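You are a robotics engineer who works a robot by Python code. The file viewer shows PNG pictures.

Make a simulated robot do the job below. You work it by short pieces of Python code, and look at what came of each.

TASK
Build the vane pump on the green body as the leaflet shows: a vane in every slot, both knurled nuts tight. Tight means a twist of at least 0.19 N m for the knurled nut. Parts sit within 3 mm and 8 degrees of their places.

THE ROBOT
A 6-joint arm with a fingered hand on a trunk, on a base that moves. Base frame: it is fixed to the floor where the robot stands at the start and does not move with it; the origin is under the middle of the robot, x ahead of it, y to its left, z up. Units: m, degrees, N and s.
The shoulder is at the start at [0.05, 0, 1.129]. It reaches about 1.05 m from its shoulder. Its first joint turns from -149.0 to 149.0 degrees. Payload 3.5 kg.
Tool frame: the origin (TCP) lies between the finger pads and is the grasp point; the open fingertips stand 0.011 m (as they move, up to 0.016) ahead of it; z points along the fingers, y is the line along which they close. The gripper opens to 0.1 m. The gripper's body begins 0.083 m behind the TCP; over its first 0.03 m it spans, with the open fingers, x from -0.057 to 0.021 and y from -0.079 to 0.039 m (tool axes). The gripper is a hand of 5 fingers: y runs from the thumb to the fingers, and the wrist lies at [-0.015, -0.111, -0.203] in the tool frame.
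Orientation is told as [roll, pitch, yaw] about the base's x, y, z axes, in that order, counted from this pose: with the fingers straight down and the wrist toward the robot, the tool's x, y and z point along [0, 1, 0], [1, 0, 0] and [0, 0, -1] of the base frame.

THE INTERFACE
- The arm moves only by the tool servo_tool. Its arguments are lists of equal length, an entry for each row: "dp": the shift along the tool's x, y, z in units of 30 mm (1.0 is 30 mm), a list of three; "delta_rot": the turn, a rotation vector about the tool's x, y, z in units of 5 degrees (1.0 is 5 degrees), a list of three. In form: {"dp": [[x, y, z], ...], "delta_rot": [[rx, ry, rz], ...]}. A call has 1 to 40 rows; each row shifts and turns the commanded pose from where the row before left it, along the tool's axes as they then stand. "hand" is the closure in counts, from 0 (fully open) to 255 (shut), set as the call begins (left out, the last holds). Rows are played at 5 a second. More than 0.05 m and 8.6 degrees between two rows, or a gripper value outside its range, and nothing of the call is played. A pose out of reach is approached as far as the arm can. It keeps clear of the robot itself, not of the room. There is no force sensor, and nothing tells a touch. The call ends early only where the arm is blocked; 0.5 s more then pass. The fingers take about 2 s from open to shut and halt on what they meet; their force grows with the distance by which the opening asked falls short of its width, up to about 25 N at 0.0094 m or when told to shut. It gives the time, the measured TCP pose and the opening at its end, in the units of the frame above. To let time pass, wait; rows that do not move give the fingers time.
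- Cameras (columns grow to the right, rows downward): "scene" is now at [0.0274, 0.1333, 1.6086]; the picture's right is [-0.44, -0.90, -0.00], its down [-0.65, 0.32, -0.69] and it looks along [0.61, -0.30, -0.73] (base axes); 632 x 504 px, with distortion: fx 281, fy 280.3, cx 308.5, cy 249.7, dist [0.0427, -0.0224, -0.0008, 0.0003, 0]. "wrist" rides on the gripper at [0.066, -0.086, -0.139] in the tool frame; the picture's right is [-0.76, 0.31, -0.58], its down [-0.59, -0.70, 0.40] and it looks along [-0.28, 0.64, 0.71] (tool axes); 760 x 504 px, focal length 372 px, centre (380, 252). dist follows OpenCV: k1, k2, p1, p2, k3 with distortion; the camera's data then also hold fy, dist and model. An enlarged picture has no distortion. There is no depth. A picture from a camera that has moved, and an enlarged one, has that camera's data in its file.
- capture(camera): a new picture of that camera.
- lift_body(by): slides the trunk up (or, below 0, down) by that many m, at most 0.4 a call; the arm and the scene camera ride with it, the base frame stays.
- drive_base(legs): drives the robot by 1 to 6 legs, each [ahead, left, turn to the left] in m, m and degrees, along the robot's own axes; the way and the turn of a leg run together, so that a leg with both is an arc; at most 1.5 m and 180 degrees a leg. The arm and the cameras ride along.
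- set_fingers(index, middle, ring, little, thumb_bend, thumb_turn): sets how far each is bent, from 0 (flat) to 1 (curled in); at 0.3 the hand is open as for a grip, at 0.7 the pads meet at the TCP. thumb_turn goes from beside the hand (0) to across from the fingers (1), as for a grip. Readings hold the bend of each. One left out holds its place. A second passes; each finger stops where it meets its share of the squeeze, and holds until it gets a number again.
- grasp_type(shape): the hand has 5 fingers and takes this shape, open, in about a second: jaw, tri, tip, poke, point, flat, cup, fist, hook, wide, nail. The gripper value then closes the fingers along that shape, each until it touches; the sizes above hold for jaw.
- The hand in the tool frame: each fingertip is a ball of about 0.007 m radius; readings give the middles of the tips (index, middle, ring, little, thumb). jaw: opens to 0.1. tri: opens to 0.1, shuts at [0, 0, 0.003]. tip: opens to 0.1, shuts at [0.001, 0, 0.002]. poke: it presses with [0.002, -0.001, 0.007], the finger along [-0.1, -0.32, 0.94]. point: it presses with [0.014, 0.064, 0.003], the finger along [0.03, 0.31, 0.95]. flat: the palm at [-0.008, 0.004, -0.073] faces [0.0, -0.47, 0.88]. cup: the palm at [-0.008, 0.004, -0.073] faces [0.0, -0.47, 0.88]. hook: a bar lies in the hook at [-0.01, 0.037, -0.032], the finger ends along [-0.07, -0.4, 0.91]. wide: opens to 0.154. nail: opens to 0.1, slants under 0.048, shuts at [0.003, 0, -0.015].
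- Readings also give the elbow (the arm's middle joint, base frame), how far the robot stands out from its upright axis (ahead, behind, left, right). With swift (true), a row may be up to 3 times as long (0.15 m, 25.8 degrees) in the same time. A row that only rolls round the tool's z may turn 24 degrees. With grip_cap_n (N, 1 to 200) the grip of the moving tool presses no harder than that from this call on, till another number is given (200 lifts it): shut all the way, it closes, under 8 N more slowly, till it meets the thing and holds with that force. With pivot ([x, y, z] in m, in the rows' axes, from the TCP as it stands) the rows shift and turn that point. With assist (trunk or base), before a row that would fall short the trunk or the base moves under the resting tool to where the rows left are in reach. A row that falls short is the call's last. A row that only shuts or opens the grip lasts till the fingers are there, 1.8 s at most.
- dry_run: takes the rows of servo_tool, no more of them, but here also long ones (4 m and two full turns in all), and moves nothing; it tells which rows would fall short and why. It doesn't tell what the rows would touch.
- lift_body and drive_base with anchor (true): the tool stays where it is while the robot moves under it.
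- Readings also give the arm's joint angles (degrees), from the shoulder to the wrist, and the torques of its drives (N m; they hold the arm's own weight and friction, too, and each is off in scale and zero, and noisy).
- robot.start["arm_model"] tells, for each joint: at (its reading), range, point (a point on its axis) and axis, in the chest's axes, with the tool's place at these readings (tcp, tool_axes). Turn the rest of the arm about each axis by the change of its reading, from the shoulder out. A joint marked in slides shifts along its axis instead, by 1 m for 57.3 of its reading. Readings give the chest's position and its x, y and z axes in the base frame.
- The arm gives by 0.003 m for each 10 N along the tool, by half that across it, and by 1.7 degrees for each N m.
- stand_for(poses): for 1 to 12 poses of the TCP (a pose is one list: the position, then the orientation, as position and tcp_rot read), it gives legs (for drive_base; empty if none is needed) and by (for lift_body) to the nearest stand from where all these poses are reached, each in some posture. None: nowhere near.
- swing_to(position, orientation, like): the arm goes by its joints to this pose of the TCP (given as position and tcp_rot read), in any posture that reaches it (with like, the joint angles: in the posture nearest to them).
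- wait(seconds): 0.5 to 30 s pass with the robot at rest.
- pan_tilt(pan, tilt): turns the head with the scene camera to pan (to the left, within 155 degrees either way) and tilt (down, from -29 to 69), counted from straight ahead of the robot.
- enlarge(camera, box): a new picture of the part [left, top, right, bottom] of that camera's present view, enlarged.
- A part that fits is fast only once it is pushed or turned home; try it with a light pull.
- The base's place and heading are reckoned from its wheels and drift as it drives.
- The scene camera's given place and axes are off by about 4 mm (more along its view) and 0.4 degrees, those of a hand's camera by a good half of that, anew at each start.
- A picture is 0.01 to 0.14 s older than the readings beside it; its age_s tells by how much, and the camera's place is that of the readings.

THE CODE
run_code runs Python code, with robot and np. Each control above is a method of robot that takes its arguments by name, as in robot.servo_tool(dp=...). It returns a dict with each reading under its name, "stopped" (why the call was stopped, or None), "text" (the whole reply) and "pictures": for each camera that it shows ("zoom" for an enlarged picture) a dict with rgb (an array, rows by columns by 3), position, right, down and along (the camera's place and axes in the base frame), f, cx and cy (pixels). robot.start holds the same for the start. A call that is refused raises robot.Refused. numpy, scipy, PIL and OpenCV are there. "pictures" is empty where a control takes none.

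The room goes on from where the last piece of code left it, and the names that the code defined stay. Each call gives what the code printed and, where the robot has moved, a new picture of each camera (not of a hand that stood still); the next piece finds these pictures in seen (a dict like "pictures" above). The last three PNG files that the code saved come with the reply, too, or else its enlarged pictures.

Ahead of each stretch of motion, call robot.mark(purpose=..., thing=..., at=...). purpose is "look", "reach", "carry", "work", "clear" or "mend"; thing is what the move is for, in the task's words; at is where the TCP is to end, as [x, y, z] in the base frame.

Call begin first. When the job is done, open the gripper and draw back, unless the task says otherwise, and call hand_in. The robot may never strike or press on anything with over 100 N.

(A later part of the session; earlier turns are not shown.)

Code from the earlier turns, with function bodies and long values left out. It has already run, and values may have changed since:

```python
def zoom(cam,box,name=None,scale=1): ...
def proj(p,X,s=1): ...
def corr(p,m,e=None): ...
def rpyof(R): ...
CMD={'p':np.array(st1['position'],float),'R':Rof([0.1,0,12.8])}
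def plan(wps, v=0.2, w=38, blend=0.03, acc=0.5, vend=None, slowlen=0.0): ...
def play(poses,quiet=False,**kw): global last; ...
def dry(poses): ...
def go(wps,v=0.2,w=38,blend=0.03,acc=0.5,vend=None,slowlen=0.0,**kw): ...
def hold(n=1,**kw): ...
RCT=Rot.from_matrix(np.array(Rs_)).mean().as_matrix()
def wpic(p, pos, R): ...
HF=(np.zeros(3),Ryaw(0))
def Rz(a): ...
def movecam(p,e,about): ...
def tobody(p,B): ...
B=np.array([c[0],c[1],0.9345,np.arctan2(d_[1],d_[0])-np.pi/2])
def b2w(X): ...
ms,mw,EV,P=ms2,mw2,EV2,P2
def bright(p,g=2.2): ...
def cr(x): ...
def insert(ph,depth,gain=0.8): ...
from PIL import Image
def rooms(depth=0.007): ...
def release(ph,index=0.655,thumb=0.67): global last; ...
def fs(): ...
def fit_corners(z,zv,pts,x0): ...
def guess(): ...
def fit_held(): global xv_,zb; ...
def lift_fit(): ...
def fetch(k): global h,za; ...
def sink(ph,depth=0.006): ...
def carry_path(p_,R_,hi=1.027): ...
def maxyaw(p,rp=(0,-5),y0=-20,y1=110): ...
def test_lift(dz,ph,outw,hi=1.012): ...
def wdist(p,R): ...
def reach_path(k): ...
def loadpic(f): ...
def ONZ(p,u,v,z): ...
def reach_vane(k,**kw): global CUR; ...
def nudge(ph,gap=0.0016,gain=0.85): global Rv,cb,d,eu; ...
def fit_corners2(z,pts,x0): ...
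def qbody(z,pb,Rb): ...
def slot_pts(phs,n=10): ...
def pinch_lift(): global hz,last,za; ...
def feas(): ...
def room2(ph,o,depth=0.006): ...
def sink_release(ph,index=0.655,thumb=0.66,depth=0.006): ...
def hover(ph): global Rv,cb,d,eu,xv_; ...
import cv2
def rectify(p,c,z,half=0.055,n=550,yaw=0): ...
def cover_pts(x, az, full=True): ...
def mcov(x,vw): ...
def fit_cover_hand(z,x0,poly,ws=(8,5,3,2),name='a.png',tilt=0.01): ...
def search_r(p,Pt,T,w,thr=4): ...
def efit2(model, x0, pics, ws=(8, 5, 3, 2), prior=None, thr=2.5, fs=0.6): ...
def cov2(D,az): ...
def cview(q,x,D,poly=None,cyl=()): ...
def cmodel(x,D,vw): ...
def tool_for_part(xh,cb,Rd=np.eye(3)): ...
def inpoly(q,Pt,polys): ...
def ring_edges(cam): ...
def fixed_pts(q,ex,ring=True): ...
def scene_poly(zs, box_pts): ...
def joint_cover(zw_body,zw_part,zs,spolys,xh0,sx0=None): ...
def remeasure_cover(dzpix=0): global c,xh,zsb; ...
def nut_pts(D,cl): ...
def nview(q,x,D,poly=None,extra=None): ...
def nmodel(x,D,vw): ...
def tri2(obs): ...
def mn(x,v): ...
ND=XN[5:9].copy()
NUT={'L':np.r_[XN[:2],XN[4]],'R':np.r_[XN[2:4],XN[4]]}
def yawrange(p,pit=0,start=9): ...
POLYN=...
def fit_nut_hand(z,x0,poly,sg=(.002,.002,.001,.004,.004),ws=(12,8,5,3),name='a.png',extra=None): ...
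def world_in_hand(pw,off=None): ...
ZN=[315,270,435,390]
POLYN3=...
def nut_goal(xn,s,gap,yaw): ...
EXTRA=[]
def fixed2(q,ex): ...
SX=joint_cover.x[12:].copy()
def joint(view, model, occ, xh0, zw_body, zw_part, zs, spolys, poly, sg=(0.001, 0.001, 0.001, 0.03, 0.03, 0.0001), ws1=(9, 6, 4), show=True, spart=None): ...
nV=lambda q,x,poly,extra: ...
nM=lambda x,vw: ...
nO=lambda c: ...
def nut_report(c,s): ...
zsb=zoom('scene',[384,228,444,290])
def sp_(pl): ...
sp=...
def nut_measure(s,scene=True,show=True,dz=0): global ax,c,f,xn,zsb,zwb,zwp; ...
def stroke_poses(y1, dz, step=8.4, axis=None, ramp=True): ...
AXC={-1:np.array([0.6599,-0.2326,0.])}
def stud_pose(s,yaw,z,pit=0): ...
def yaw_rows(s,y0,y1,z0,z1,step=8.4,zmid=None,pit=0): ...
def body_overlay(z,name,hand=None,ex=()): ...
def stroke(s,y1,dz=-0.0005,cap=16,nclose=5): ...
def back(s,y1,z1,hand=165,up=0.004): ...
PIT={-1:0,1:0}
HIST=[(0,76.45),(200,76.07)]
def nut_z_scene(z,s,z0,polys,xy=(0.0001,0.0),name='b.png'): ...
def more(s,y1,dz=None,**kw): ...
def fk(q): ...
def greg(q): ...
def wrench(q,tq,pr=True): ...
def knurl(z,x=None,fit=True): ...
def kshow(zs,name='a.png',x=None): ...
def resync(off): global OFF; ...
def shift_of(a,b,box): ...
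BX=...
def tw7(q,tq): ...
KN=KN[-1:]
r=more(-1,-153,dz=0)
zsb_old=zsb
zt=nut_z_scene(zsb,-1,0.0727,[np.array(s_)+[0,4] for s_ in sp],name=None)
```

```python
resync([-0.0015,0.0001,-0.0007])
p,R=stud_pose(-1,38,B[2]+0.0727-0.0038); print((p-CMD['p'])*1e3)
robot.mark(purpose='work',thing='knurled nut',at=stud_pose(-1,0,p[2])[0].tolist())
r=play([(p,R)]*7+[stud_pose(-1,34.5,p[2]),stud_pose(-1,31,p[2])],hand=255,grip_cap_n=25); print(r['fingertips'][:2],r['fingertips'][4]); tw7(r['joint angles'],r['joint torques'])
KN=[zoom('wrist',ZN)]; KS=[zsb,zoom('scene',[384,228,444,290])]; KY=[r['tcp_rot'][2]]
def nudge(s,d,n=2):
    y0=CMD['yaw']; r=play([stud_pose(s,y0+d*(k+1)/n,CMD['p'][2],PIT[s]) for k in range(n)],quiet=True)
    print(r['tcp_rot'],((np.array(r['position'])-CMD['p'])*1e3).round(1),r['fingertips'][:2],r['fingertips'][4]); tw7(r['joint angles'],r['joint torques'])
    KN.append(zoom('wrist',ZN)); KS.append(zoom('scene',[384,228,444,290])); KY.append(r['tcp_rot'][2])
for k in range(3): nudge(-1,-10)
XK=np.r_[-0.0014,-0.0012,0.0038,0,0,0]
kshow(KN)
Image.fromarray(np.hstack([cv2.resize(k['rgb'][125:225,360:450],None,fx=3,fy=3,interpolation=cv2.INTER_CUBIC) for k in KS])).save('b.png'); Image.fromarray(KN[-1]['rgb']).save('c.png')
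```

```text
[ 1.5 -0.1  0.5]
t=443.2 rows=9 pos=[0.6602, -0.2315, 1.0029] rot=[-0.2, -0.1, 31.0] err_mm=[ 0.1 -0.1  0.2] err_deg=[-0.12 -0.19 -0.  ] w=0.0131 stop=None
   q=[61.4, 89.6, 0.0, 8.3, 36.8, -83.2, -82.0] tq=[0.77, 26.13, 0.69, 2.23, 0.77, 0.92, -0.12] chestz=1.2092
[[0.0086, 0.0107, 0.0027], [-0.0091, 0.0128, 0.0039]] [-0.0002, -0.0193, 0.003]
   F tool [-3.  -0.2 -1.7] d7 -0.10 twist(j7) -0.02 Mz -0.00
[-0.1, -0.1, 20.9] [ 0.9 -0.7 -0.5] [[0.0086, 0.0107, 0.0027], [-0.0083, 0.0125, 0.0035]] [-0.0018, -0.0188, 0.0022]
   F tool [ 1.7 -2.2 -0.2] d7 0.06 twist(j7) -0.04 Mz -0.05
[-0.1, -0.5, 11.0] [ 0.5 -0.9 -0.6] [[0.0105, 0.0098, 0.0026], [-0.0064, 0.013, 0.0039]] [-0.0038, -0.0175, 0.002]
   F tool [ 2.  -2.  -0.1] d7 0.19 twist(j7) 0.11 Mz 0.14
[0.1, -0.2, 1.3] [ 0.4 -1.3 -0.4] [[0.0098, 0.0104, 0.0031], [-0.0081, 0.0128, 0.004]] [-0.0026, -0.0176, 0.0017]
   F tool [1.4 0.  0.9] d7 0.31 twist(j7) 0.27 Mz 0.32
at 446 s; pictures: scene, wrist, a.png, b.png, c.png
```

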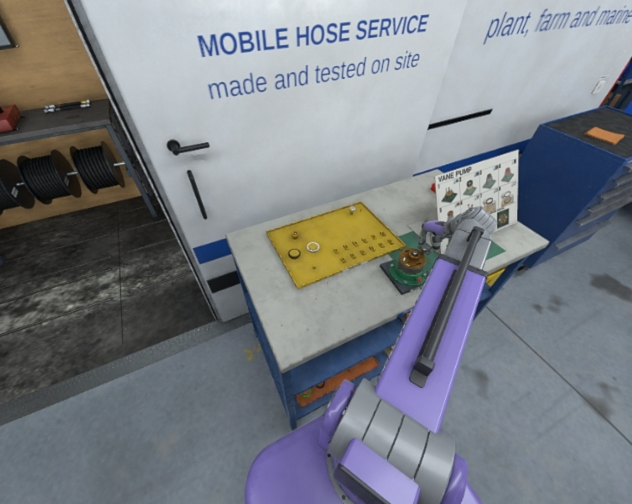

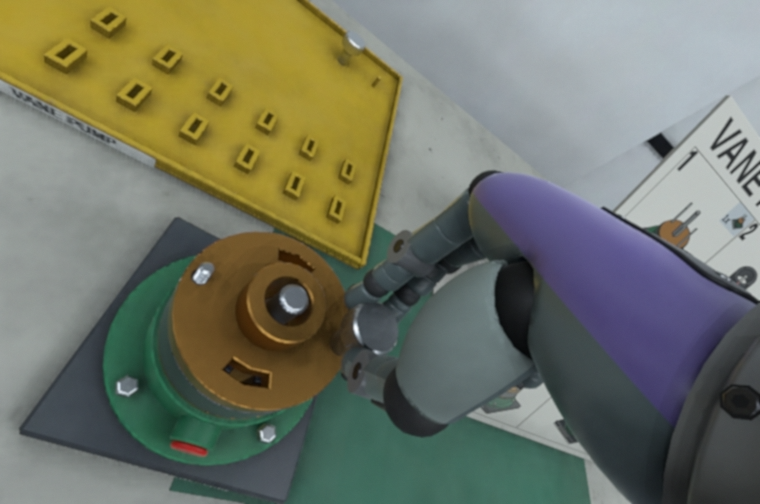

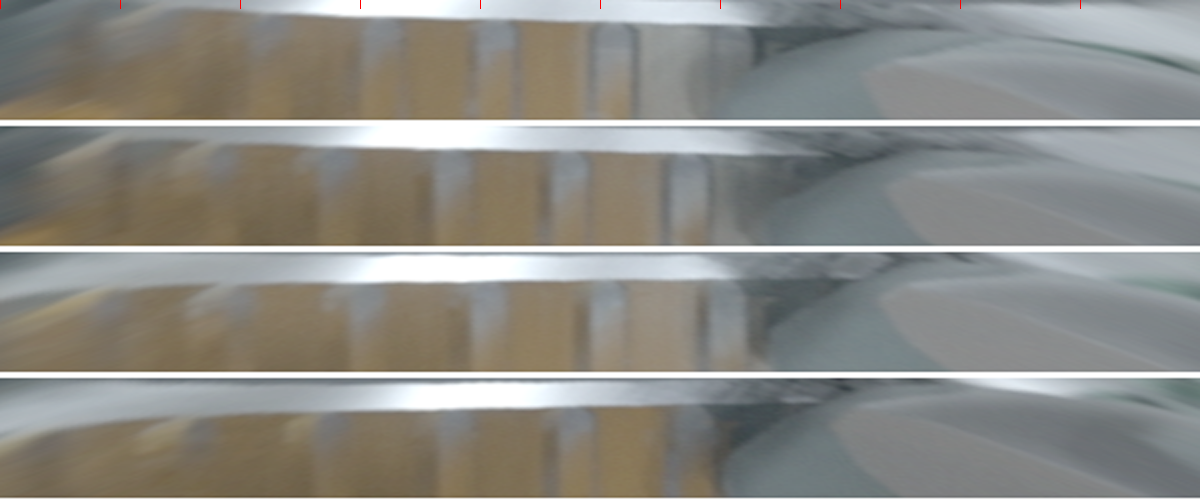

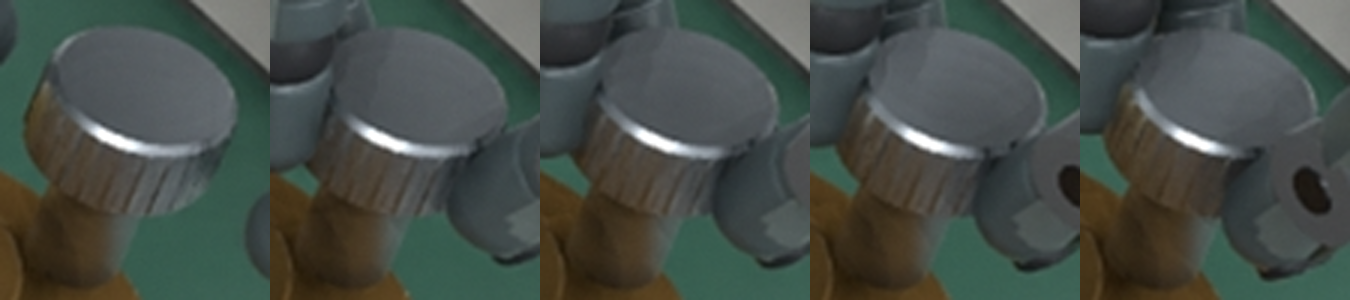

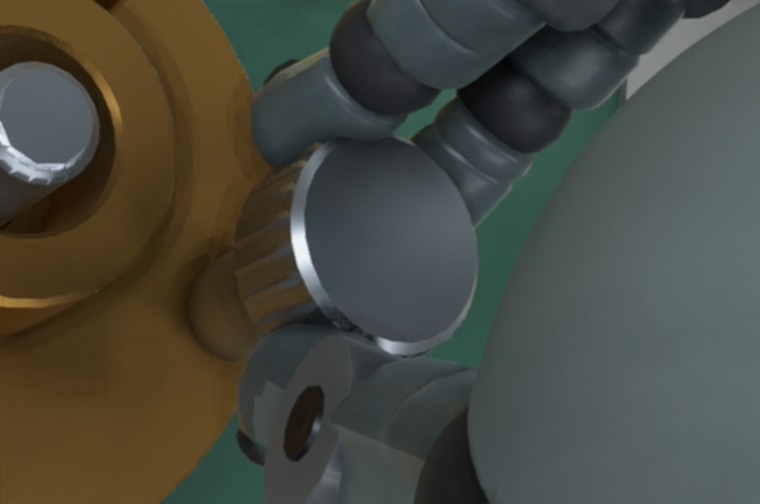

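```python
KN=KN[-1:]; KS=KS[-1:]
for k in range(2): nudge(-1,-10)
kshow(KN); Image.fromarray(KN[-1]['rgb']).save('c.png')
for k in ('tray','plateL','boltL','boltF'): print(k,shift_of(zsb,KS[-1],BX[k]))
```

```text
[0.0, -0.2, -9.2] [-1.7 -4.3 -0.9] [[0.0145, 0.0109, 0.0039], [-0.0121, 0.006, 0.0017]] [0.0012, -0.0158, 0.0029]
   F tool [9.3 2.3 0.1] d7 0.53 twist(j7) 0.06 Mz -0.05
[-0.4, -0.3, -19.3] [-1.9 -9.3  0.4] [[0.0079, 0.0164, 0.0043], [-0.0058, 0.006, 0.0008]] [0.0012, -0.0158, 0.0029]
   F tool [18.1 -4.9 -1. ] d7 0.75 twist(j7) -0.07 Mz -0.24
tray [-4.58 -0.59]
plateL [-4.91 -0.32]
boltL [-4.99 -0.44]
boltF [-5.14 -0.56]
at 448 s; pictures: scene, wrist, a.png, c.png
```

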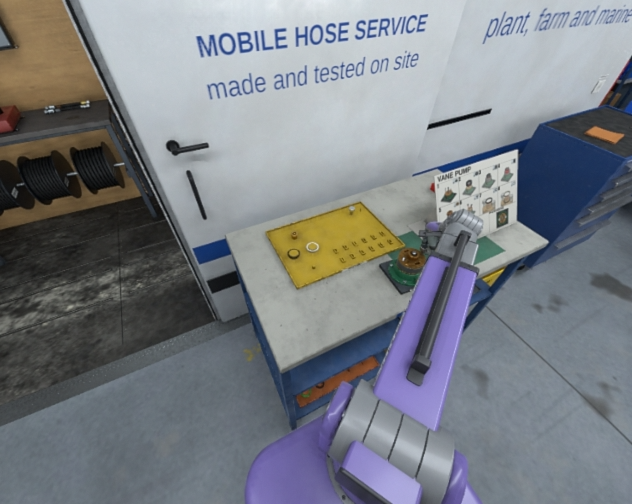

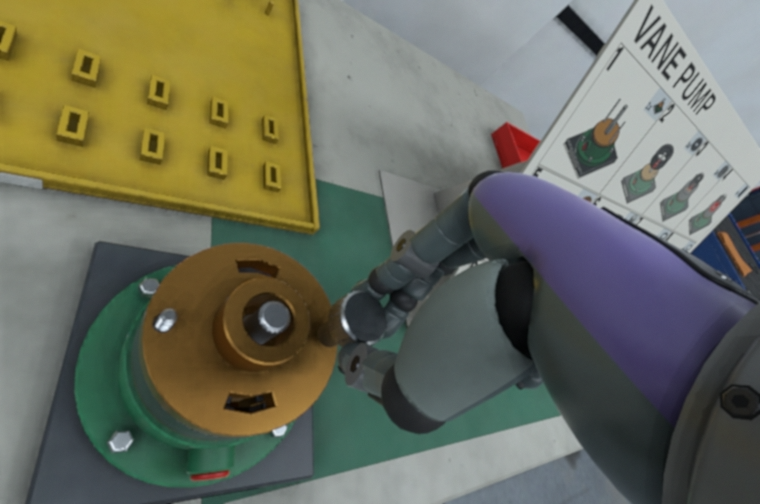

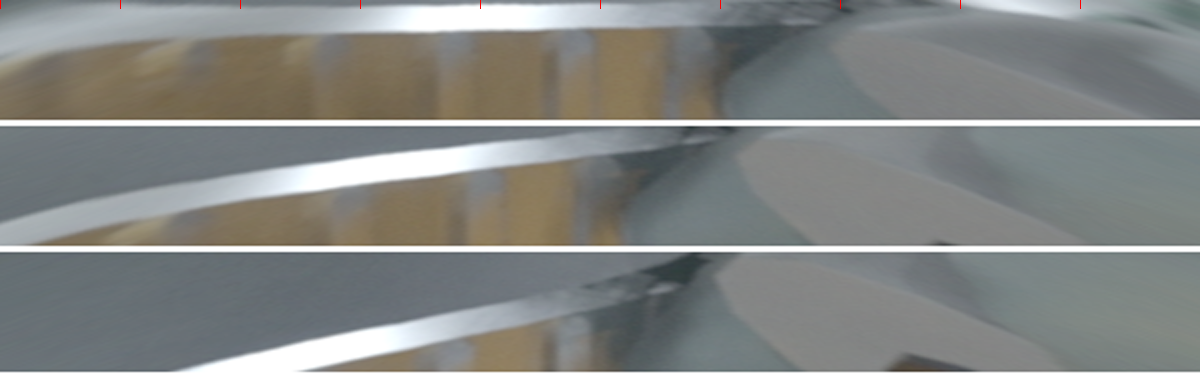

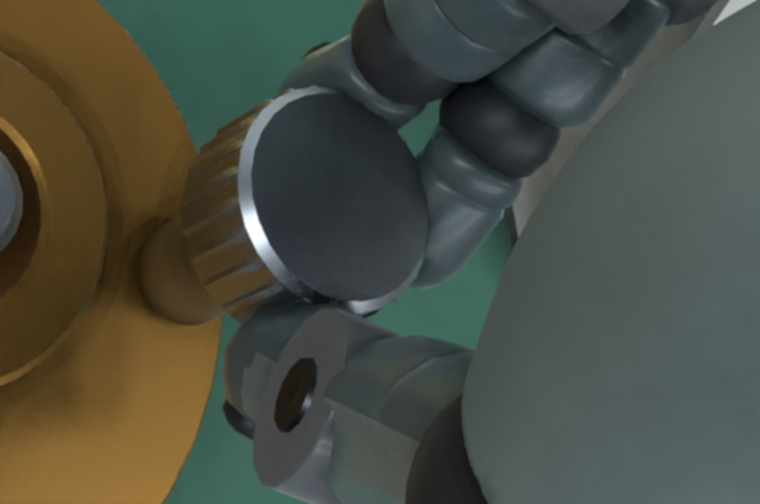

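```python
robot.mark(purpose='clear',thing='knurled nut',at=CMD['p'].tolist())
r=hold(4,hand=140); fs(); tw7(r['joint angles'],r['joint torques'])
KN.append(zoom('wrist',ZN)); KY.append(r['tcp_rot'][2]); Image.fromarray(KN[-1]['rgb']).save('c.png')
zs_=zoom('scene',[384,228,444,290],'b.png')
for k in ('tray','plateL','boltL','boltF'): print(k,shift_of(zsb,zs_,BX[k]))
```

```text
t=449.9 rows=4 pos=[0.6607, -0.2328, 1.0035] rot=[-0.3, -0.2, -19.0] err_mm=[ 0.  -0.3  0.8] err_deg=[-0.35 -0.09 -0.  ] w=0.0463 stop=None
   q=[56.8, 89.6, 0.0, 3.7, 17.6, -56.2, -30.5] tq=[0.14, 20.72, 0.47, -0.47, 0.46, 0.86, 0.01] chestz=1.2104
449.9 w 0.0463 [0.52, 0.52, 0.94, 0.96, 0.52, 1.0] [0.0076, 0.0301, 0.0036] [0.0006, -0.0317, 0.0026]
   F tool [0.3 0.2 0.5] d7 0.03 twist(j7) -0.03 Mz -0.02
tray [0.18 0.04]
plateL [0.18 0.01]
boltL [0.18 0.01]
boltF [ 0.1  -0.03]
at 450 s; pictures: scene, wrist, c.png, b.png
```

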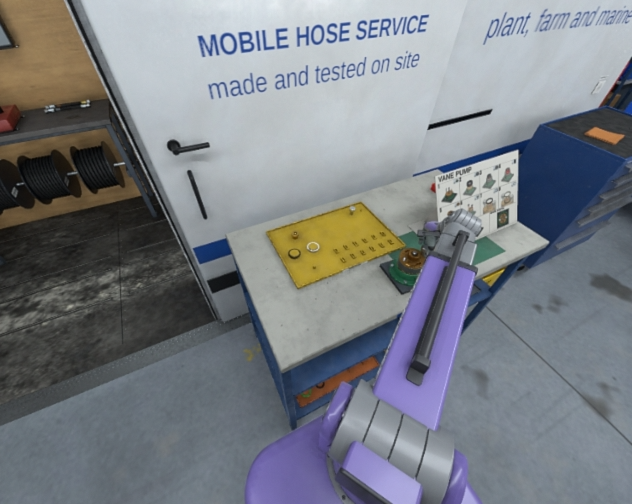

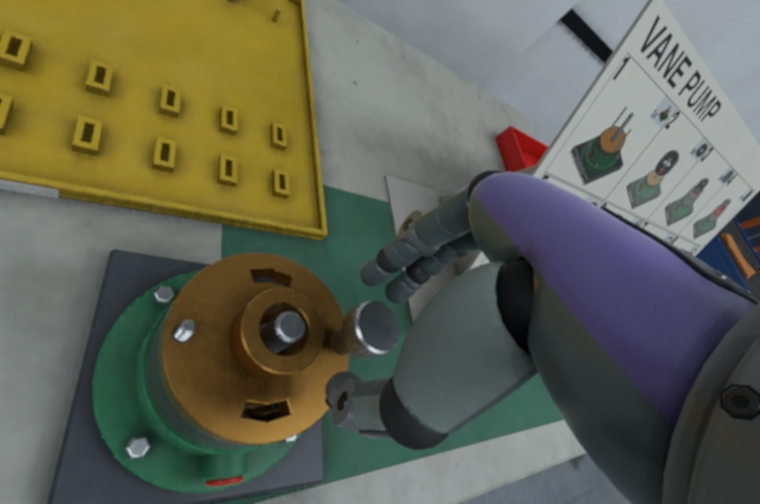

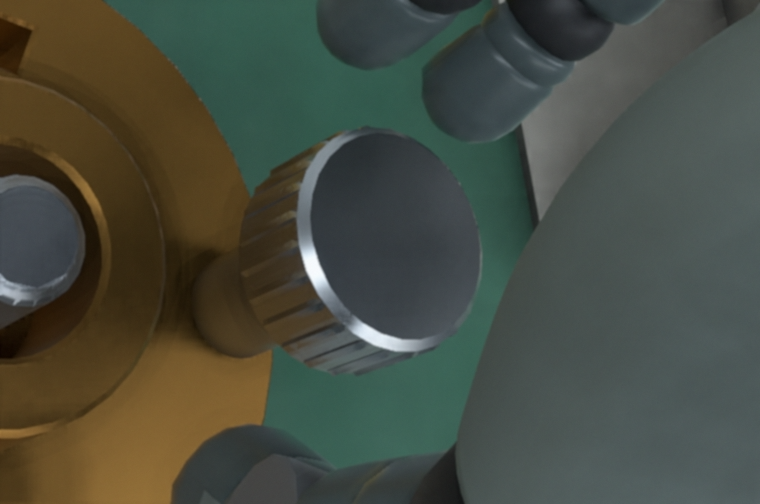

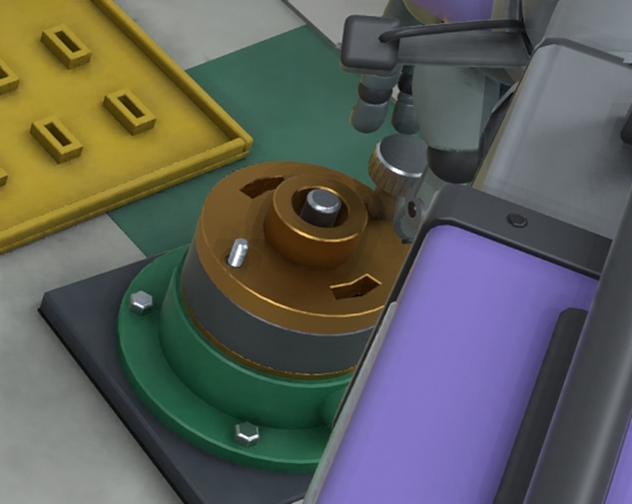

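```python
import glob,os,json
fl=sorted(glob.glob('pics/*_zoom.json'),key=lambda f:int(os.path.basename(f).split('_')[0]))
sel=[]
for f in fl[-90:]:
    j=json.load(open(f)); 
    if len(sel)==0: print(j.keys())
    z=loadpic(os.path.basename(f))
    if z['rgb'].shape[1]==760 and abs(z['f']-KN[-1]['f'])<1: sel.append((os.path.basename(f),z))
def handyaw(z):
    Rc=np.c_[z['right'],z['down'],z['along']]; return rpyof(Rc@RCT.T)[2]
print([(n,round(handyaw(z),1)) for n,z in sel])
```

```text
dict_keys(['position', 'right', 'down', 'along', 'f', 'cx', 'cy', 'age_s'])
dict_keys(['position', 'right', 'down', 'along', 'f', 'cx', 'cy', 'age_s'])
dict_keys(['position', 'right', 'down', 'along', 'f', 'cx', 'cy', 'age_s'])
[('686_zoom.json', np.float64(-19.9)), ('689_zoom.json', np.float64(-19.9)), ('692_zoom.json', np.float64(-19.8)), ('694_zoom.json', np.float64(-19.9)), ('700_zoom.json', np.float64(37.8)), ('707_zoom.json', np.float64(37.9)), ('714_zoom.json', np.float64(37.9)), ('719_zoom.json', np.float64(38.0)), ('726_zoom.json', np.float64(-159.8)), ('729_zoom.json', np.float64(-159.8)), ('733_zoom.json', np.float64(38.0)), ('739_zoom.json', np.float64(-112.4)), ('744_zoom.json', np.float64(-162.1)), ('748_zoom.json', np.float64(37.9)), ('757_zoom.json', np.float64(78.3)), ('772_zoom.json', np.float64(-70.3)), ('776_zoom.json', np.float64(-92.1)), ('781_zoom.json', np.float64(-159.8)), ('790_zoom.json', np.float64(20.8)), ('793_zoom.json', np.float64(-16.0)), ('798_zoom.json', np.float64(-53.0)), ('801_zoom.json', np.float64(-89.8)), ('806_zoom.json', np.float64(-126.9)), ('809_zoom.json', np.float64(-159.8)), ('814_zoom.json', np.float64(38.0)), ('819_zoom.json', np.float64(15.8)), ('824_zoom.json', np.float64(-5.9)), ('829_zoom.json', np.float64(-28.0)), ('834_zoom.json',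 np.float64(-65.0)), ('839_zoom.json', np.float64(-86.9)), ('844_zoom.json', np.float64(-108.9)), ('849_zoom.json', np.float64(-130.8)), ('854_zoom.json', np.float64(-152.8)), ('859_zoom.json', np.float64(37.9)), ('864_zoom.json', np.float64(30.9)), ('867_zoom.json', np.float64(20.9)), ('870_zoom.json', np.float64(10.9)), ('873_zoom.json', np.float64(1.3)), ('877_zoom.json', np.float64(-9.3)), ('880_zoom.json', np.float64(-19.2)), ('884_zoom.json', np.float64(-19.0))]
at 450 s; pictures: none, as the robot has not moved
```

```python
from scipy import ndimage as ndi
def topfit(z,ztop,c0=(-0.0014,-0.001),rng=0.004):
    q=wpic(z,*HF); cam=np.array(q['position']); a0=np.arctan2(cam[1],cam[0])
    g=ndi.gaussian_filter(z['rgb'].astype(np.float32),(1,1,0))
    A1=a0+np.radians(np.linspace(-55,50,50)); A2=a0+np.pi+np.radians(np.linspace(-60,35,40))
    def samp(c,A,r,dz):
        uv=proj(q,np.c_[c[0]+r*np.cos(A),c[1]+r*np.sin(A),np.full(len(A),c[2]+dz)])
        return np.stack([ndi.map_coordinates(g[...,k],[uv[:,1],uv[:,0]],order=1) for k in range(3)],1)
    def score(c):
        n=np.clip((samp(c,A1,0.01185,-0.00055)-0.5*samp(c,A1,0.0108,0)-0.5*samp(c,A1,0.0124,-0.002)).mean(1),-20,40).mean()
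        f=np.minimum(np.linalg.norm(samp(c,A2,RFAR+0.0003,0)-samp(c,A2,RFAR-0.0003,0),axis=1),25).mean()
        return n+1.5*f
    best=max(((score((x,y,ztop)),x,y) for x in c0[0]+np.arange(-rng,rng,0.0004) for y in c0[1]+np.arange(-rng,rng,0.0004)))
    from scipy.optimize import minimize
    r=minimize(lambda v:-score((v[0]*1e-3,v[1]*1e-3,ztop)),np.array(best[1:])*1e3,method='Nelder-Mead',options=dict(xatol=.01,fatol=.01,initial_simplex=np.array(best[1:])*1e3+np.array([[0,0],[.2,0],[0,.2]])))
    return np.r_[r.x*1e-3,ztop,0,0,0],-r.fun
RFAR=0.0115
def wstrip(z,x,yaw):
    q=wpic(z,*HF); cam=np.array(q['position']); a0=np.degrees(np.arctan2(cam[1],cam[0]))
    st=np.floor((a0+yaw-45)/15)*15-yaw
    A=np.radians(st+np.arange(0,90,0.1)); Z=np.linspace(0.0005,-0.008,50)
    Pt=np.array([[x[0]+ND[0]*np.cos(a),x[1]+ND[0]*np.sin(a),x[2]+zz] for zz in Z for a in A])
    uv=proj(q,Pt).reshape(len(Z),len(A),2).astype(np.float32)
    return cv2.remap(bright(q)['rgb'],uv[...,0],uv[...,1],cv2.INTER_CUBIC)
def wshow(items,name='a.png'):
    rows=[]
    for z,ztop,c0 in items:
        yaw=handyaw(z); x,sc=topfit(z,ztop,c0); print(round(yaw,1),(x[:3]*1e3).round(2),round(sc,1))
        im=wstrip(z,x,yaw).copy()
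        for k in range(0,900,150): cv2.line(im,(k,0),(k,49),(255,0,0),1)
        cv2.putText(im,'%.0f'%yaw,(5,14),0,0.5,(255,0,0),1); rows+=[im,np.full((3,900,3),255,np.uint8)]
    Image.fromarray(cv2.resize(np.vstack(rows),None,fx=1.3,fy=1.3,interpolation=cv2.INTER_CUBIC)).save(name)
D_=dict(sel)
zt_={814:.0016,819:.0033,824:.0033,829:.0035,834:.0038,839:.0035,844:.003,849:.003,854:.003,859:.0043,864:.0037,867:.0037,870:.0037,873:.0037,877:.004,880:.004,884:.0037}
c0_={877:(0.0,0.003),880:(0.001,0.007)}
wshow([(D_['%d_zoom.json'%k],v,c0_.get(k,(-0.0014,-0.001))) for k,v in zt_.items()])
```

```text
38.0 [-1.83  0.59  1.6 ] 73.0
15.8 [-1.43 -2.54  3.3 ] 64.8
-5.9 [-1.51 -2.56  3.3 ] 65.3
-28.0 [-1.53 -2.8   3.5 ] 65.5
-65.0 [-0.55 -4.27  3.8 ] 42.0
-86.9 [-1.67 -3.02  3.5 ] 56.4
-108.9 [-1.32 -2.45  3.  ] 59.2
-130.8 [-2.4  -1.77  3.  ] 62.5
-152.8 [-2.26 -2.39  3.  ] 64.6
37.9 [-0.33 -1.74  4.3 ] 74.3
30.9 [-2.09 -1.11  3.7 ] 65.5
20.9 [-3.15 -1.38  3.7 ] 61.1
10.9 [-2.82 -0.43  3.7 ] 63.3
1.3 [-2.22 -0.26  3.7 ] 61.5
-9.3 [-0.89  3.43  4.  ] 54.7
-19.2 [-2.25  6.98  4.  ] 58.4
-19.0 [-1.34 -0.19  3.7 ] 66.6
at 450 s; pictures: a.png
```

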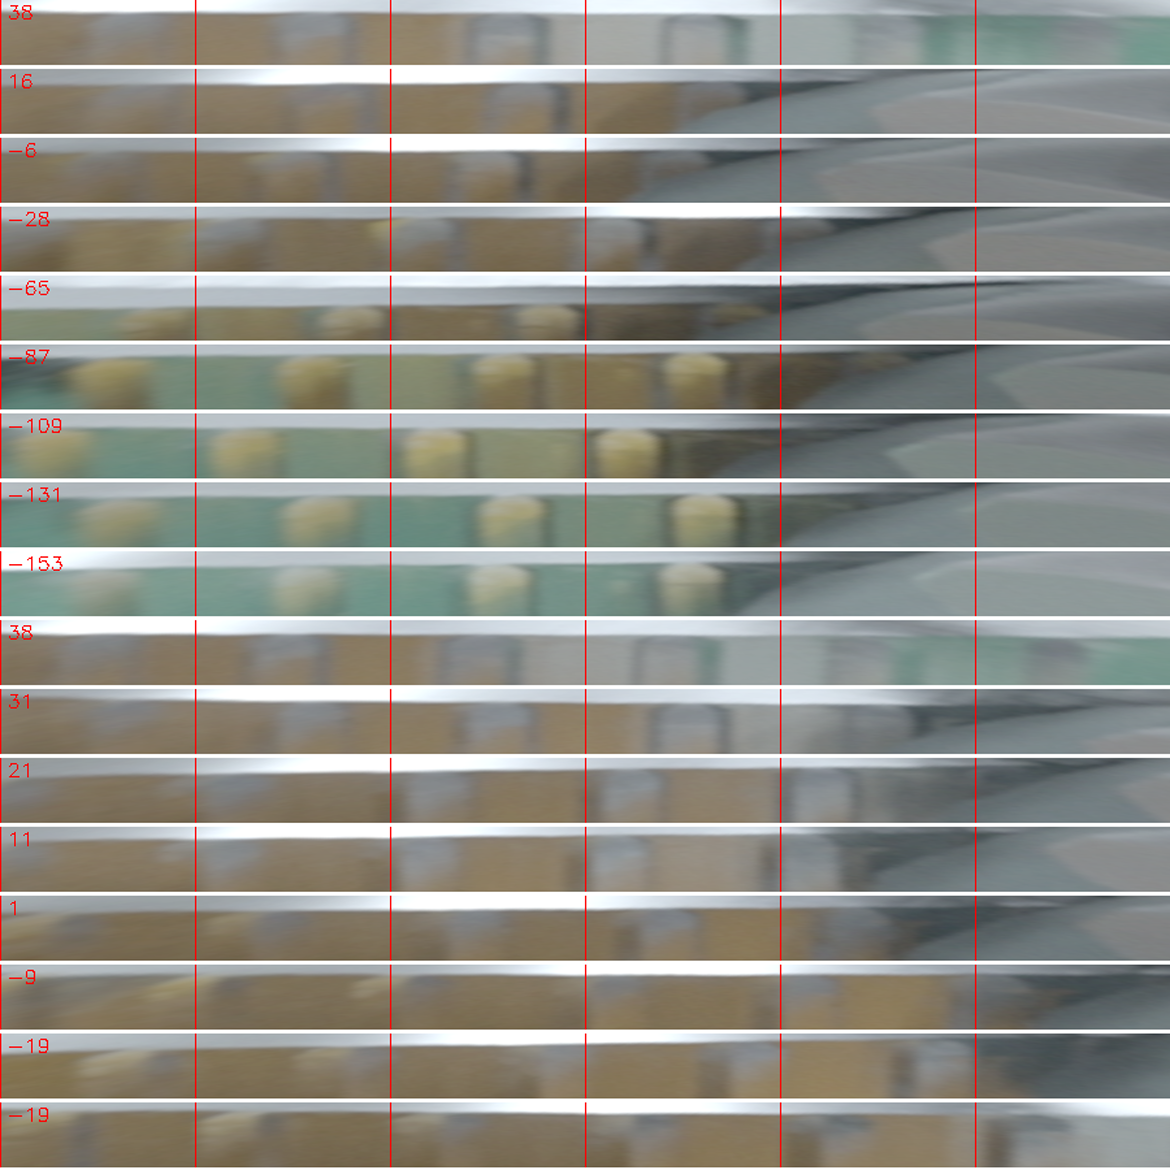

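```python
ssel=[]
for f in fl[-60:]:
    z=loadpic(os.path.basename(f))
    if z['rgb'].shape[1]==632 and abs(z['f']-zsb['f'])<1: ssel.append((os.path.basename(f)[:3],z))
print([n for n,_ in ssel])
REF=dict(ssel)['861'] if '861' in dict(ssel) else zsb
qs0=tobody(corr(REF,ms),B); _=nut_z_scene(REF,-1,0.0727,[np.array(s_)+[0,4] for s_ in sp],name=None)
def sstrip(z,s,ztop,ref=None,box='boltL'):
    ref=REF if ref is None else ref
    q=movecam(tobody(corr(ref,ms),B),SX,np.zeros(3)); d=shift_of(ref,z,BX[box]); cam=np.array(q['position']); a0=np.degrees(np.arctan2(cam[1]-s*.0375,cam[0]))
    A=np.radians(np.floor((a0-60)/15)*15+np.arange(0,120,0.125)); Z=np.linspace(0.001,-0.0135,60)
    Pt=np.array([[ND[0]*np.cos(a),s*.0375+ND[0]*np.sin(a),ztop+zz] for zz in Z for a in A])
    uv=(proj(q,Pt)+d).reshape(len(Z),len(A),2).astype(np.float32)
    im=cv2.remap(z['rgb'],uv[...,0],uv[...,1],cv2.INTER_CUBIC).astype(np.float32)
    g=im.mean(2); hp=g-ndi.gaussian_filter(g,(0,50)); 
    return np.clip(128+8*hp,0,255).astype(np.uint8),hp[15:52].mean(0),d
rows=[]
for n,z in ssel:
    im,pr,d=sstrip(z,-1,0.0727); im=cv2.cvtColor(im,cv2.COLOR_GRAY2RGB)
    for k in range(0,960,120): cv2.line(im,(k,0),(k,6),(255,0,0),1)
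    cv2.putText(im,n,(5,14),0,0.5,(255,0,0),1); rows+=[im,np.full((3,960,3),255,np.uint8)]; print(n,d)
Image.fromarray(np.vstack(rows)).save('a.png')
```

```text
['750', '756', '763', '768', '786', '816', '820', '825', '830', '861', '865', '868', '871', '874', '878', '881', '885']
nut top z 72.58 [261, 67] med 0.27
750 [0.13 0.1 ]
756 [0.02 0.12]
763 [0.12 0.19]
768 [0.04 0.16]
786 [0.08 0.08]
816 [ 0.02 -0.01]
820 [ 0.64 -0.03]
825 [1.75 0.15]
830 [1.24 0.13]
861 [0.01 0.  ]
865 [ 0.26 -0.13]
868 [0.83 0.15]
871 [0.2  0.21]
874 [0.26 0.17]
878 [-3.35 -0.5 ]
881 [-4.99 -0.44]
885 [0.18 0.01]
at 450 s; pictures: a.png
```

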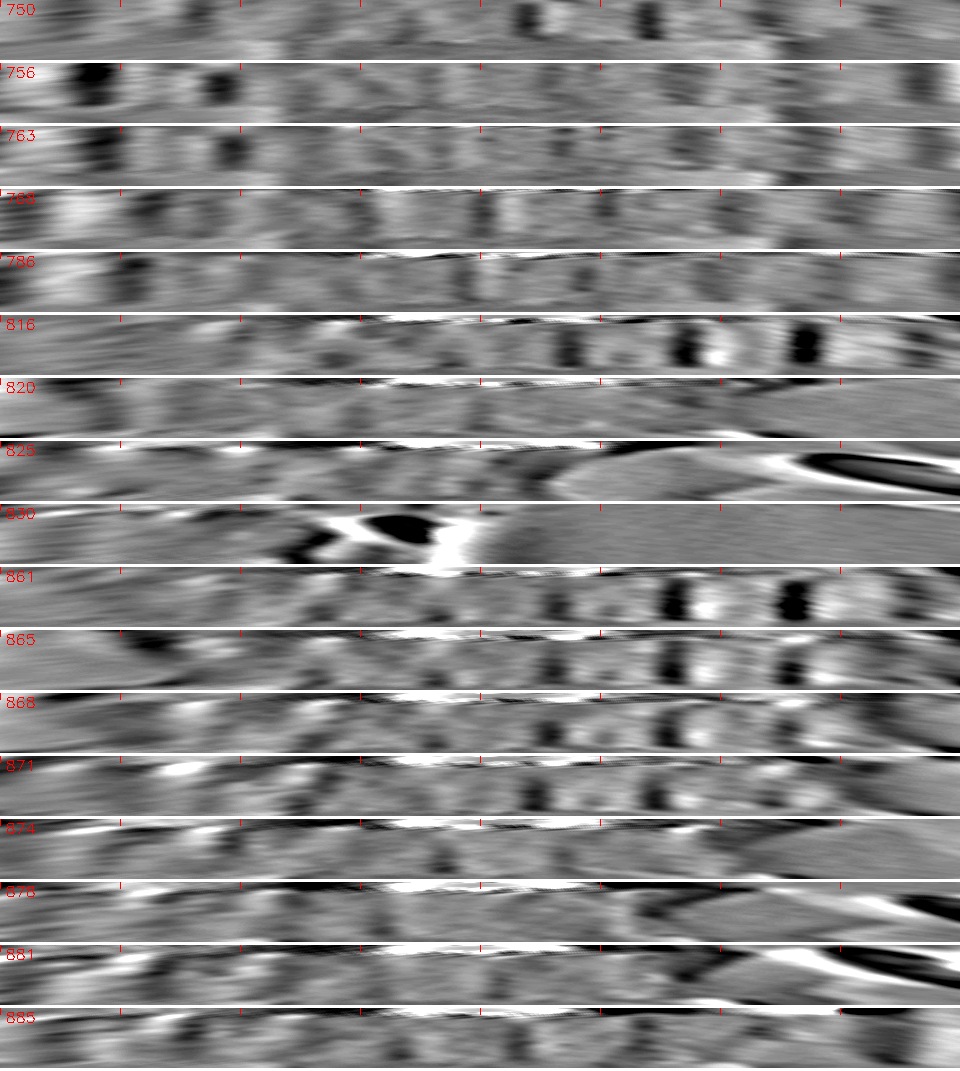

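```python
EXTRA[:]=[(0,-.0375,.0128,.0595,.073),(0,-.0375,.0068,.038,.06)]
print(NUT)
pL=np.array(NUT['L']); hov=pL+[0,0,0.019]
ps=plan([(CMD['p']+[0,0,0.035],-19),(hov+[-0.06,-0.015,0.06],-20),(hov,-20)],v=0.22,blend=[0.02,0.06])
t_=dry(ps); print(len(ps),t_.split('\n')[0]); assert t_.startswith('every')
robot.mark(purpose='reach',thing='knurled nut',at=hov.tolist())
play(ps,hand=138); fs()
zh=zoom('wrist',[290,270,440,420])
x0=world_in_hand(pL); print(x0)
xn=fit_nut_hand(zh,x0,POLYN,name='a.png')
```

```text
{'L': array([ 1.018 , -0.1127,  0.9184]), 'R': array([ 1.0287, -0.1595,  0.9184])}
12 every row is in reach
t=453.0 rows=12 pos=[1.0195, -0.1123, 0.9367] rot=[0.0, 0.1, -20.0] err_mm=[ 1.5  0.4 -0.7] err_deg=[ 0.03  0.09 -0.  ] w=0.0462 stop=None
   q=[31.7, 85.0, 0.0, 18.0, -0.8, -47.9, 1.4] tq=[0.22, 30.74, 0.05, -2.58, 0.02, 1.11, -0.03] chestz=1.2091
453.0 w 0.0462 [0.52, 0.52, 0.93, 0.96, 0.52, 1.0] [0.0076, 0.0301, 0.0036] [0.0006, -0.0317, 0.0026]
[ 0.     0.    -0.019  0.     0.     0.   ]
nut in hand [ -0.65  -1.38 -20.25] [0.11 0.13] n [67] med 0.45 sd [0.18 0.15 0.35] [0.14 0.17]
at 453 s; pictures: scene, wrist, a.png
```

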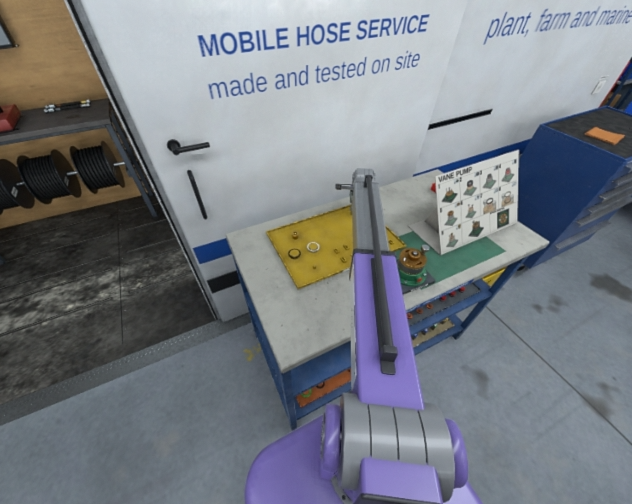

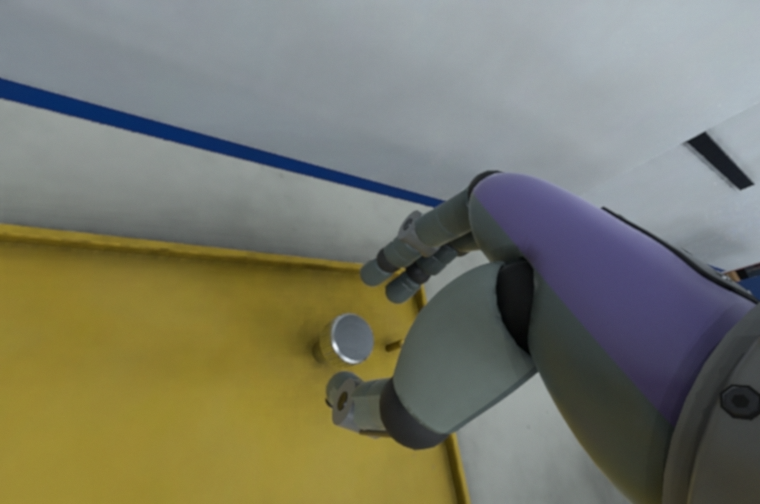

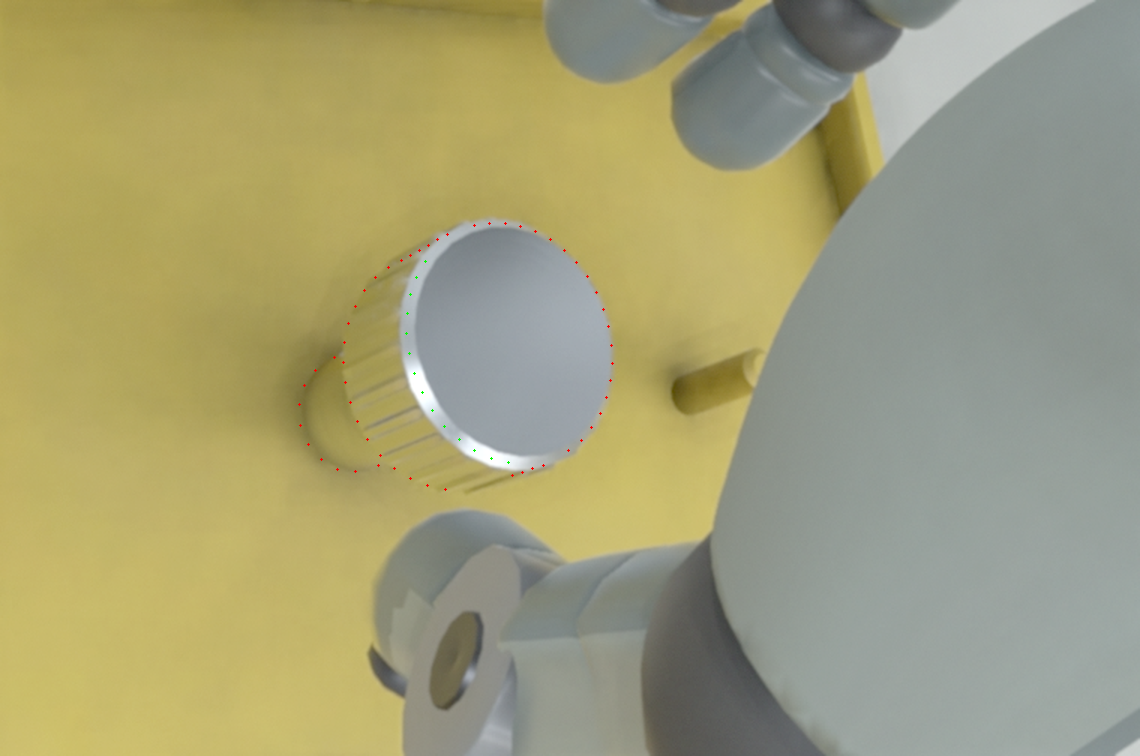

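```python
d=Rz(np.radians(-20))@np.array([-0.0012,-0.0005,-0.0222]); g=CMD['p']+d
robot.mark(purpose='reach',thing='knurled nut',at=g.tolist())
go([(g,-20)],v=0.06,hand=165)
zh=zoom('wrist',ZN); xn=fit_nut_hand(zh,np.r_[0,-0.0003,0.003,0,0,0],POLYN3,name='a.png')
```

```text
t=454.7 rows=3 pos=[1.0162, -0.1147, 0.9154] rot=[0.0, 0.0, -20.0] err_mm=[-0.5 -1.9  0.2] err_deg=[0. 0. 0.] w=0.0343 stop=None
   q=[31.8, 83.5, 0.0, 18.1, -0.7, -46.4, 1.3] tq=[0.13, 31.33, 0.54, -3.2, 0.14, 0.97, -0.03] chestz=1.2091
nut in hand [-0.48  0.96  2.67] [0.1  0.11] n [35] med 0.43 sd [0.19 0.16 0.34] [0.16 0.2 ]
at 455 s; pictures: scene, wrist, a.png
```

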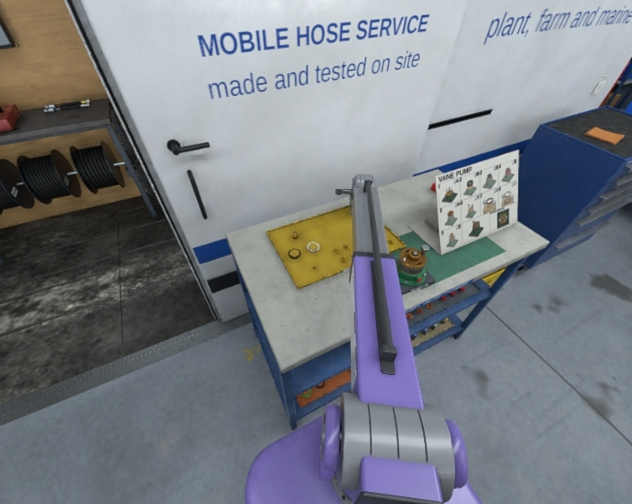

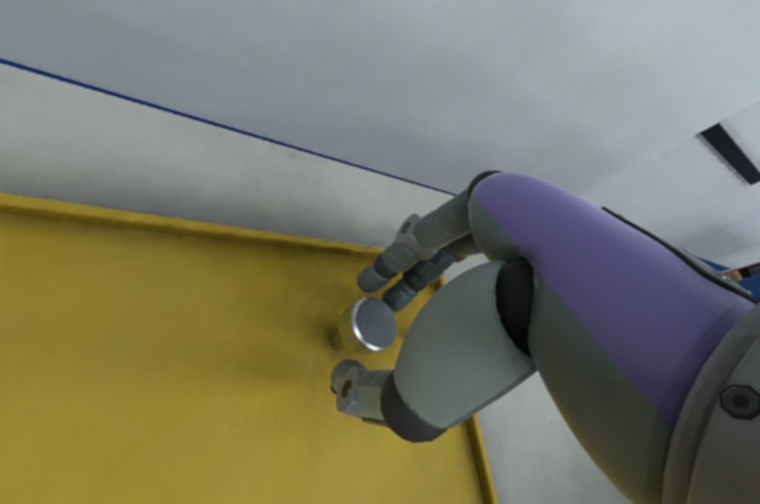

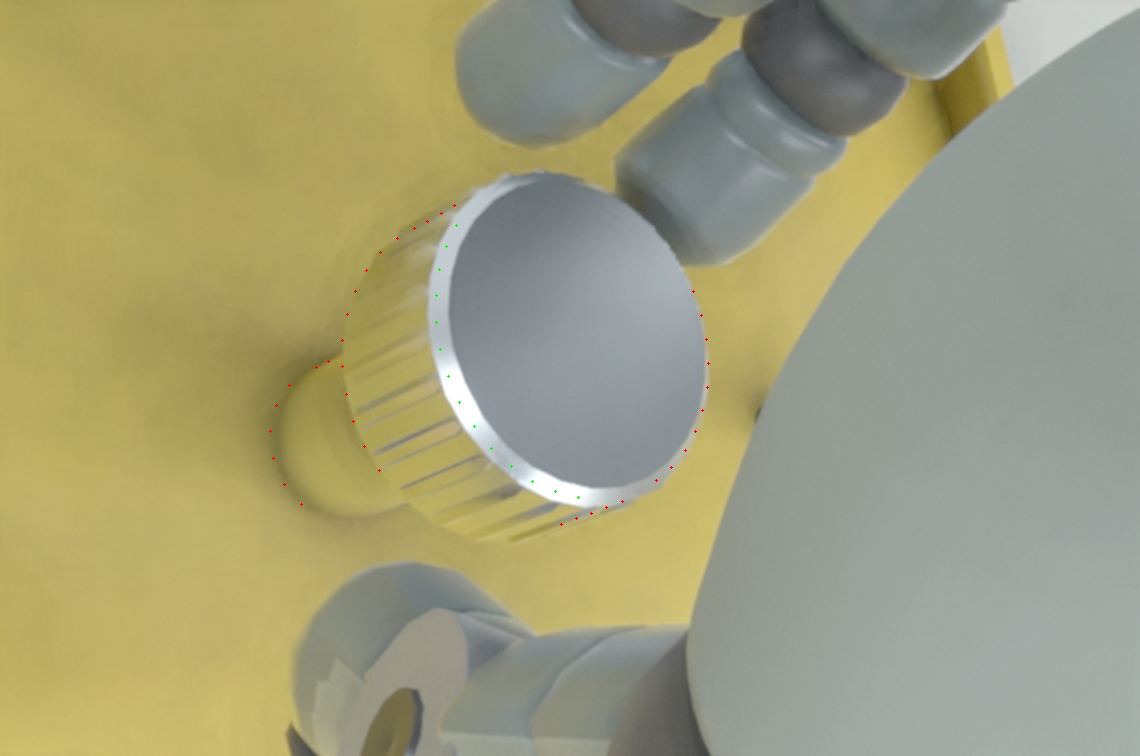

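```python
g=CMD['p']+Rz(np.radians(-20))@np.array([0,0.0012,-0.0003])
robot.mark(purpose='reach',thing='knurled nut',at=g.tolist())
play([(g,CMD['R'])]*7,hand=255,grip_cap_n=16); fs()
up=g+[0,0,0.03]
robot.mark(purpose='carry',thing='knurled nut',at=up.tolist())
go([(up,-20)],v=0.05); fs()
zh=zoom('wrist',ZN); xn=fit_nut_hand(zh,np.r_[-0.001,-0.0005,0.003,0,0,0],POLYN3,sg=(.002,.002,.001,.03,.03),name='a.png')
```

```text
t=456.5 rows=7 pos=[1.0178, -0.1125, 0.9154] rot=[0.1, 0.0, -20.0] err_mm=[ 0.7 -0.8  0.5] err_deg=[ 0.09 -0.03 -0.  ] w=0.0155 stop=None
   q=[31.8, 83.4, 0.0, 18.1, -0.8, -46.3, 1.4] tq=[0.61, 31.43, 0.08, -3.5, 0.08, 1.12, -0.01] chestz=1.2091
456.5 w 0.0155 [0.63, 0.64, 0.99, 1.0, 0.63, 1.0] [0.0074, 0.0148, 0.0045] [-0.0004, -0.0165, 0.0027]
t=457.9 rows=4 pos=[1.0168, -0.1127, 0.9454] rot=[0.0, 0.1, -20.0] err_mm=[-0.3 -1.   0.5] err_deg=[ 0.03  0.09 -0.  ] w=0.0146 stop=None
   q=[31.7, 85.6, 0.0, 18.0, -0.8, -48.5, 1.4] tq=[-0.32, 31.35, 1.16, -2.49, 0.12, 1.19, 0.05] chestz=1.2091
457.9 w 0.0146 [0.64, 0.64, 1.0, 1.0, 0.63, 1.0] [0.0089, 0.0142, 0.0039] [-0.0004, -0.0165, 0.0027]
nut in hand [0.21 0.42 2.99] [-1.39  0.01] n [34] med 0.32 sd [0.2  0.17 0.34] [0.18 0.25]
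at 458 s; pictures: scene, wrist, a.png
```

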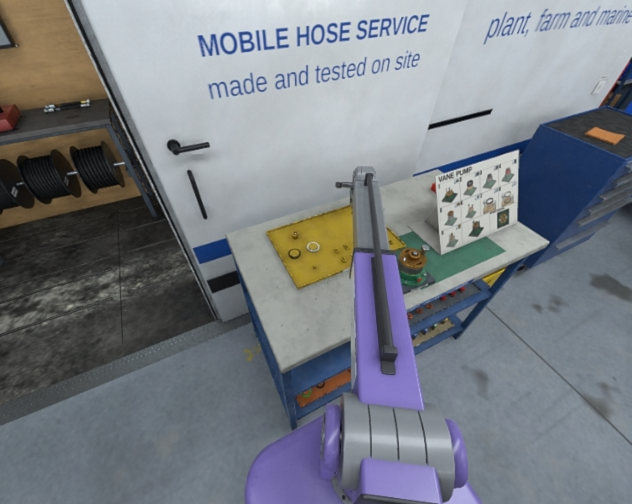

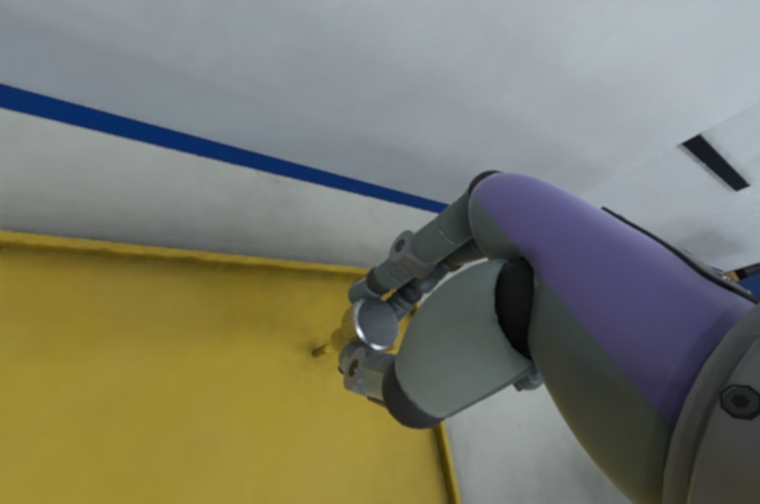

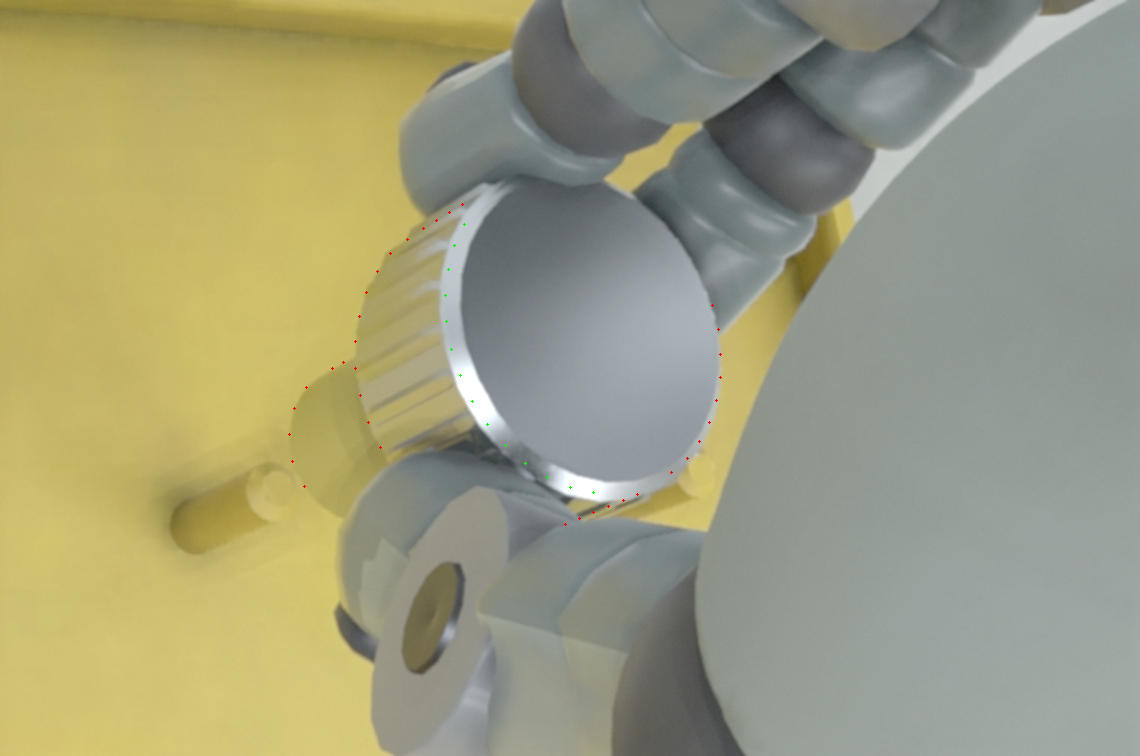

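```python
p,R=nut_goal(xn,+1,0.004,38); print(p,rpyof(R))
for pit in (0,1.5,2.5):
    print(pit,[round(wdist(*stud_pose(1,y,1.006,pit)),4) for y in (-20,-30,-36,-42,-50)])
ps=plan([(np.array([0.90,-0.125,1.02]),0),(p+[0.03,0.005,0.018],R),(p+[0,0,0.012],R),(p,R)],v=0.2,blend=[0.08,0.02,0.008],vend=0.03,slowlen=0.008)
t_=dry(ps); print(len(ps),t_.split('\n')[0]); assert t_.startswith('every')
robot.mark(purpose='carry',thing='knurled nut',at=p.tolist())
play(ps); fs()
zwb=zoom('wrist',[250,300,560,504],'a.png'); zsb=zoom('scene',[384,228,444,290],'b.png')
```

```text
[ 0.6473 -0.159   1.0199] [ 1.3856 -0.0146 37.9996]
0 [np.float64(0.4857), np.float64(0.4792), np.float64(0.4771), np.float64(0.4766), np.float64(0.4782)]
1.5 [np.float64(0.4908), np.float64(0.4845), np.float64(0.4825), np.float64(0.4819), np.float64(0.4833)]
2.5 [np.float64(0.4942), np.float64(0.4881), np.float64(0.4861), np.float64(0.4855), np.float64(0.4867)]
13 would fall short: row 11 (row 11: the arm would meet the robot's body; short by 0.008 m and 0.0 degrees; another posture of the arm reaches the last pose; with assist the robot looks for a place from which the rows are in reach)
Traceback (most recent call last):
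  File "code262", line 5, in <module>
    t_=dry(ps); print(len(ps),t_.split('\n')[0]); assert t_.startswith('every')
                                                         ~~~~~~~~~~~~~^^^^^^^^^
AssertionError
at 458 s; pictures: scene, wrist
```

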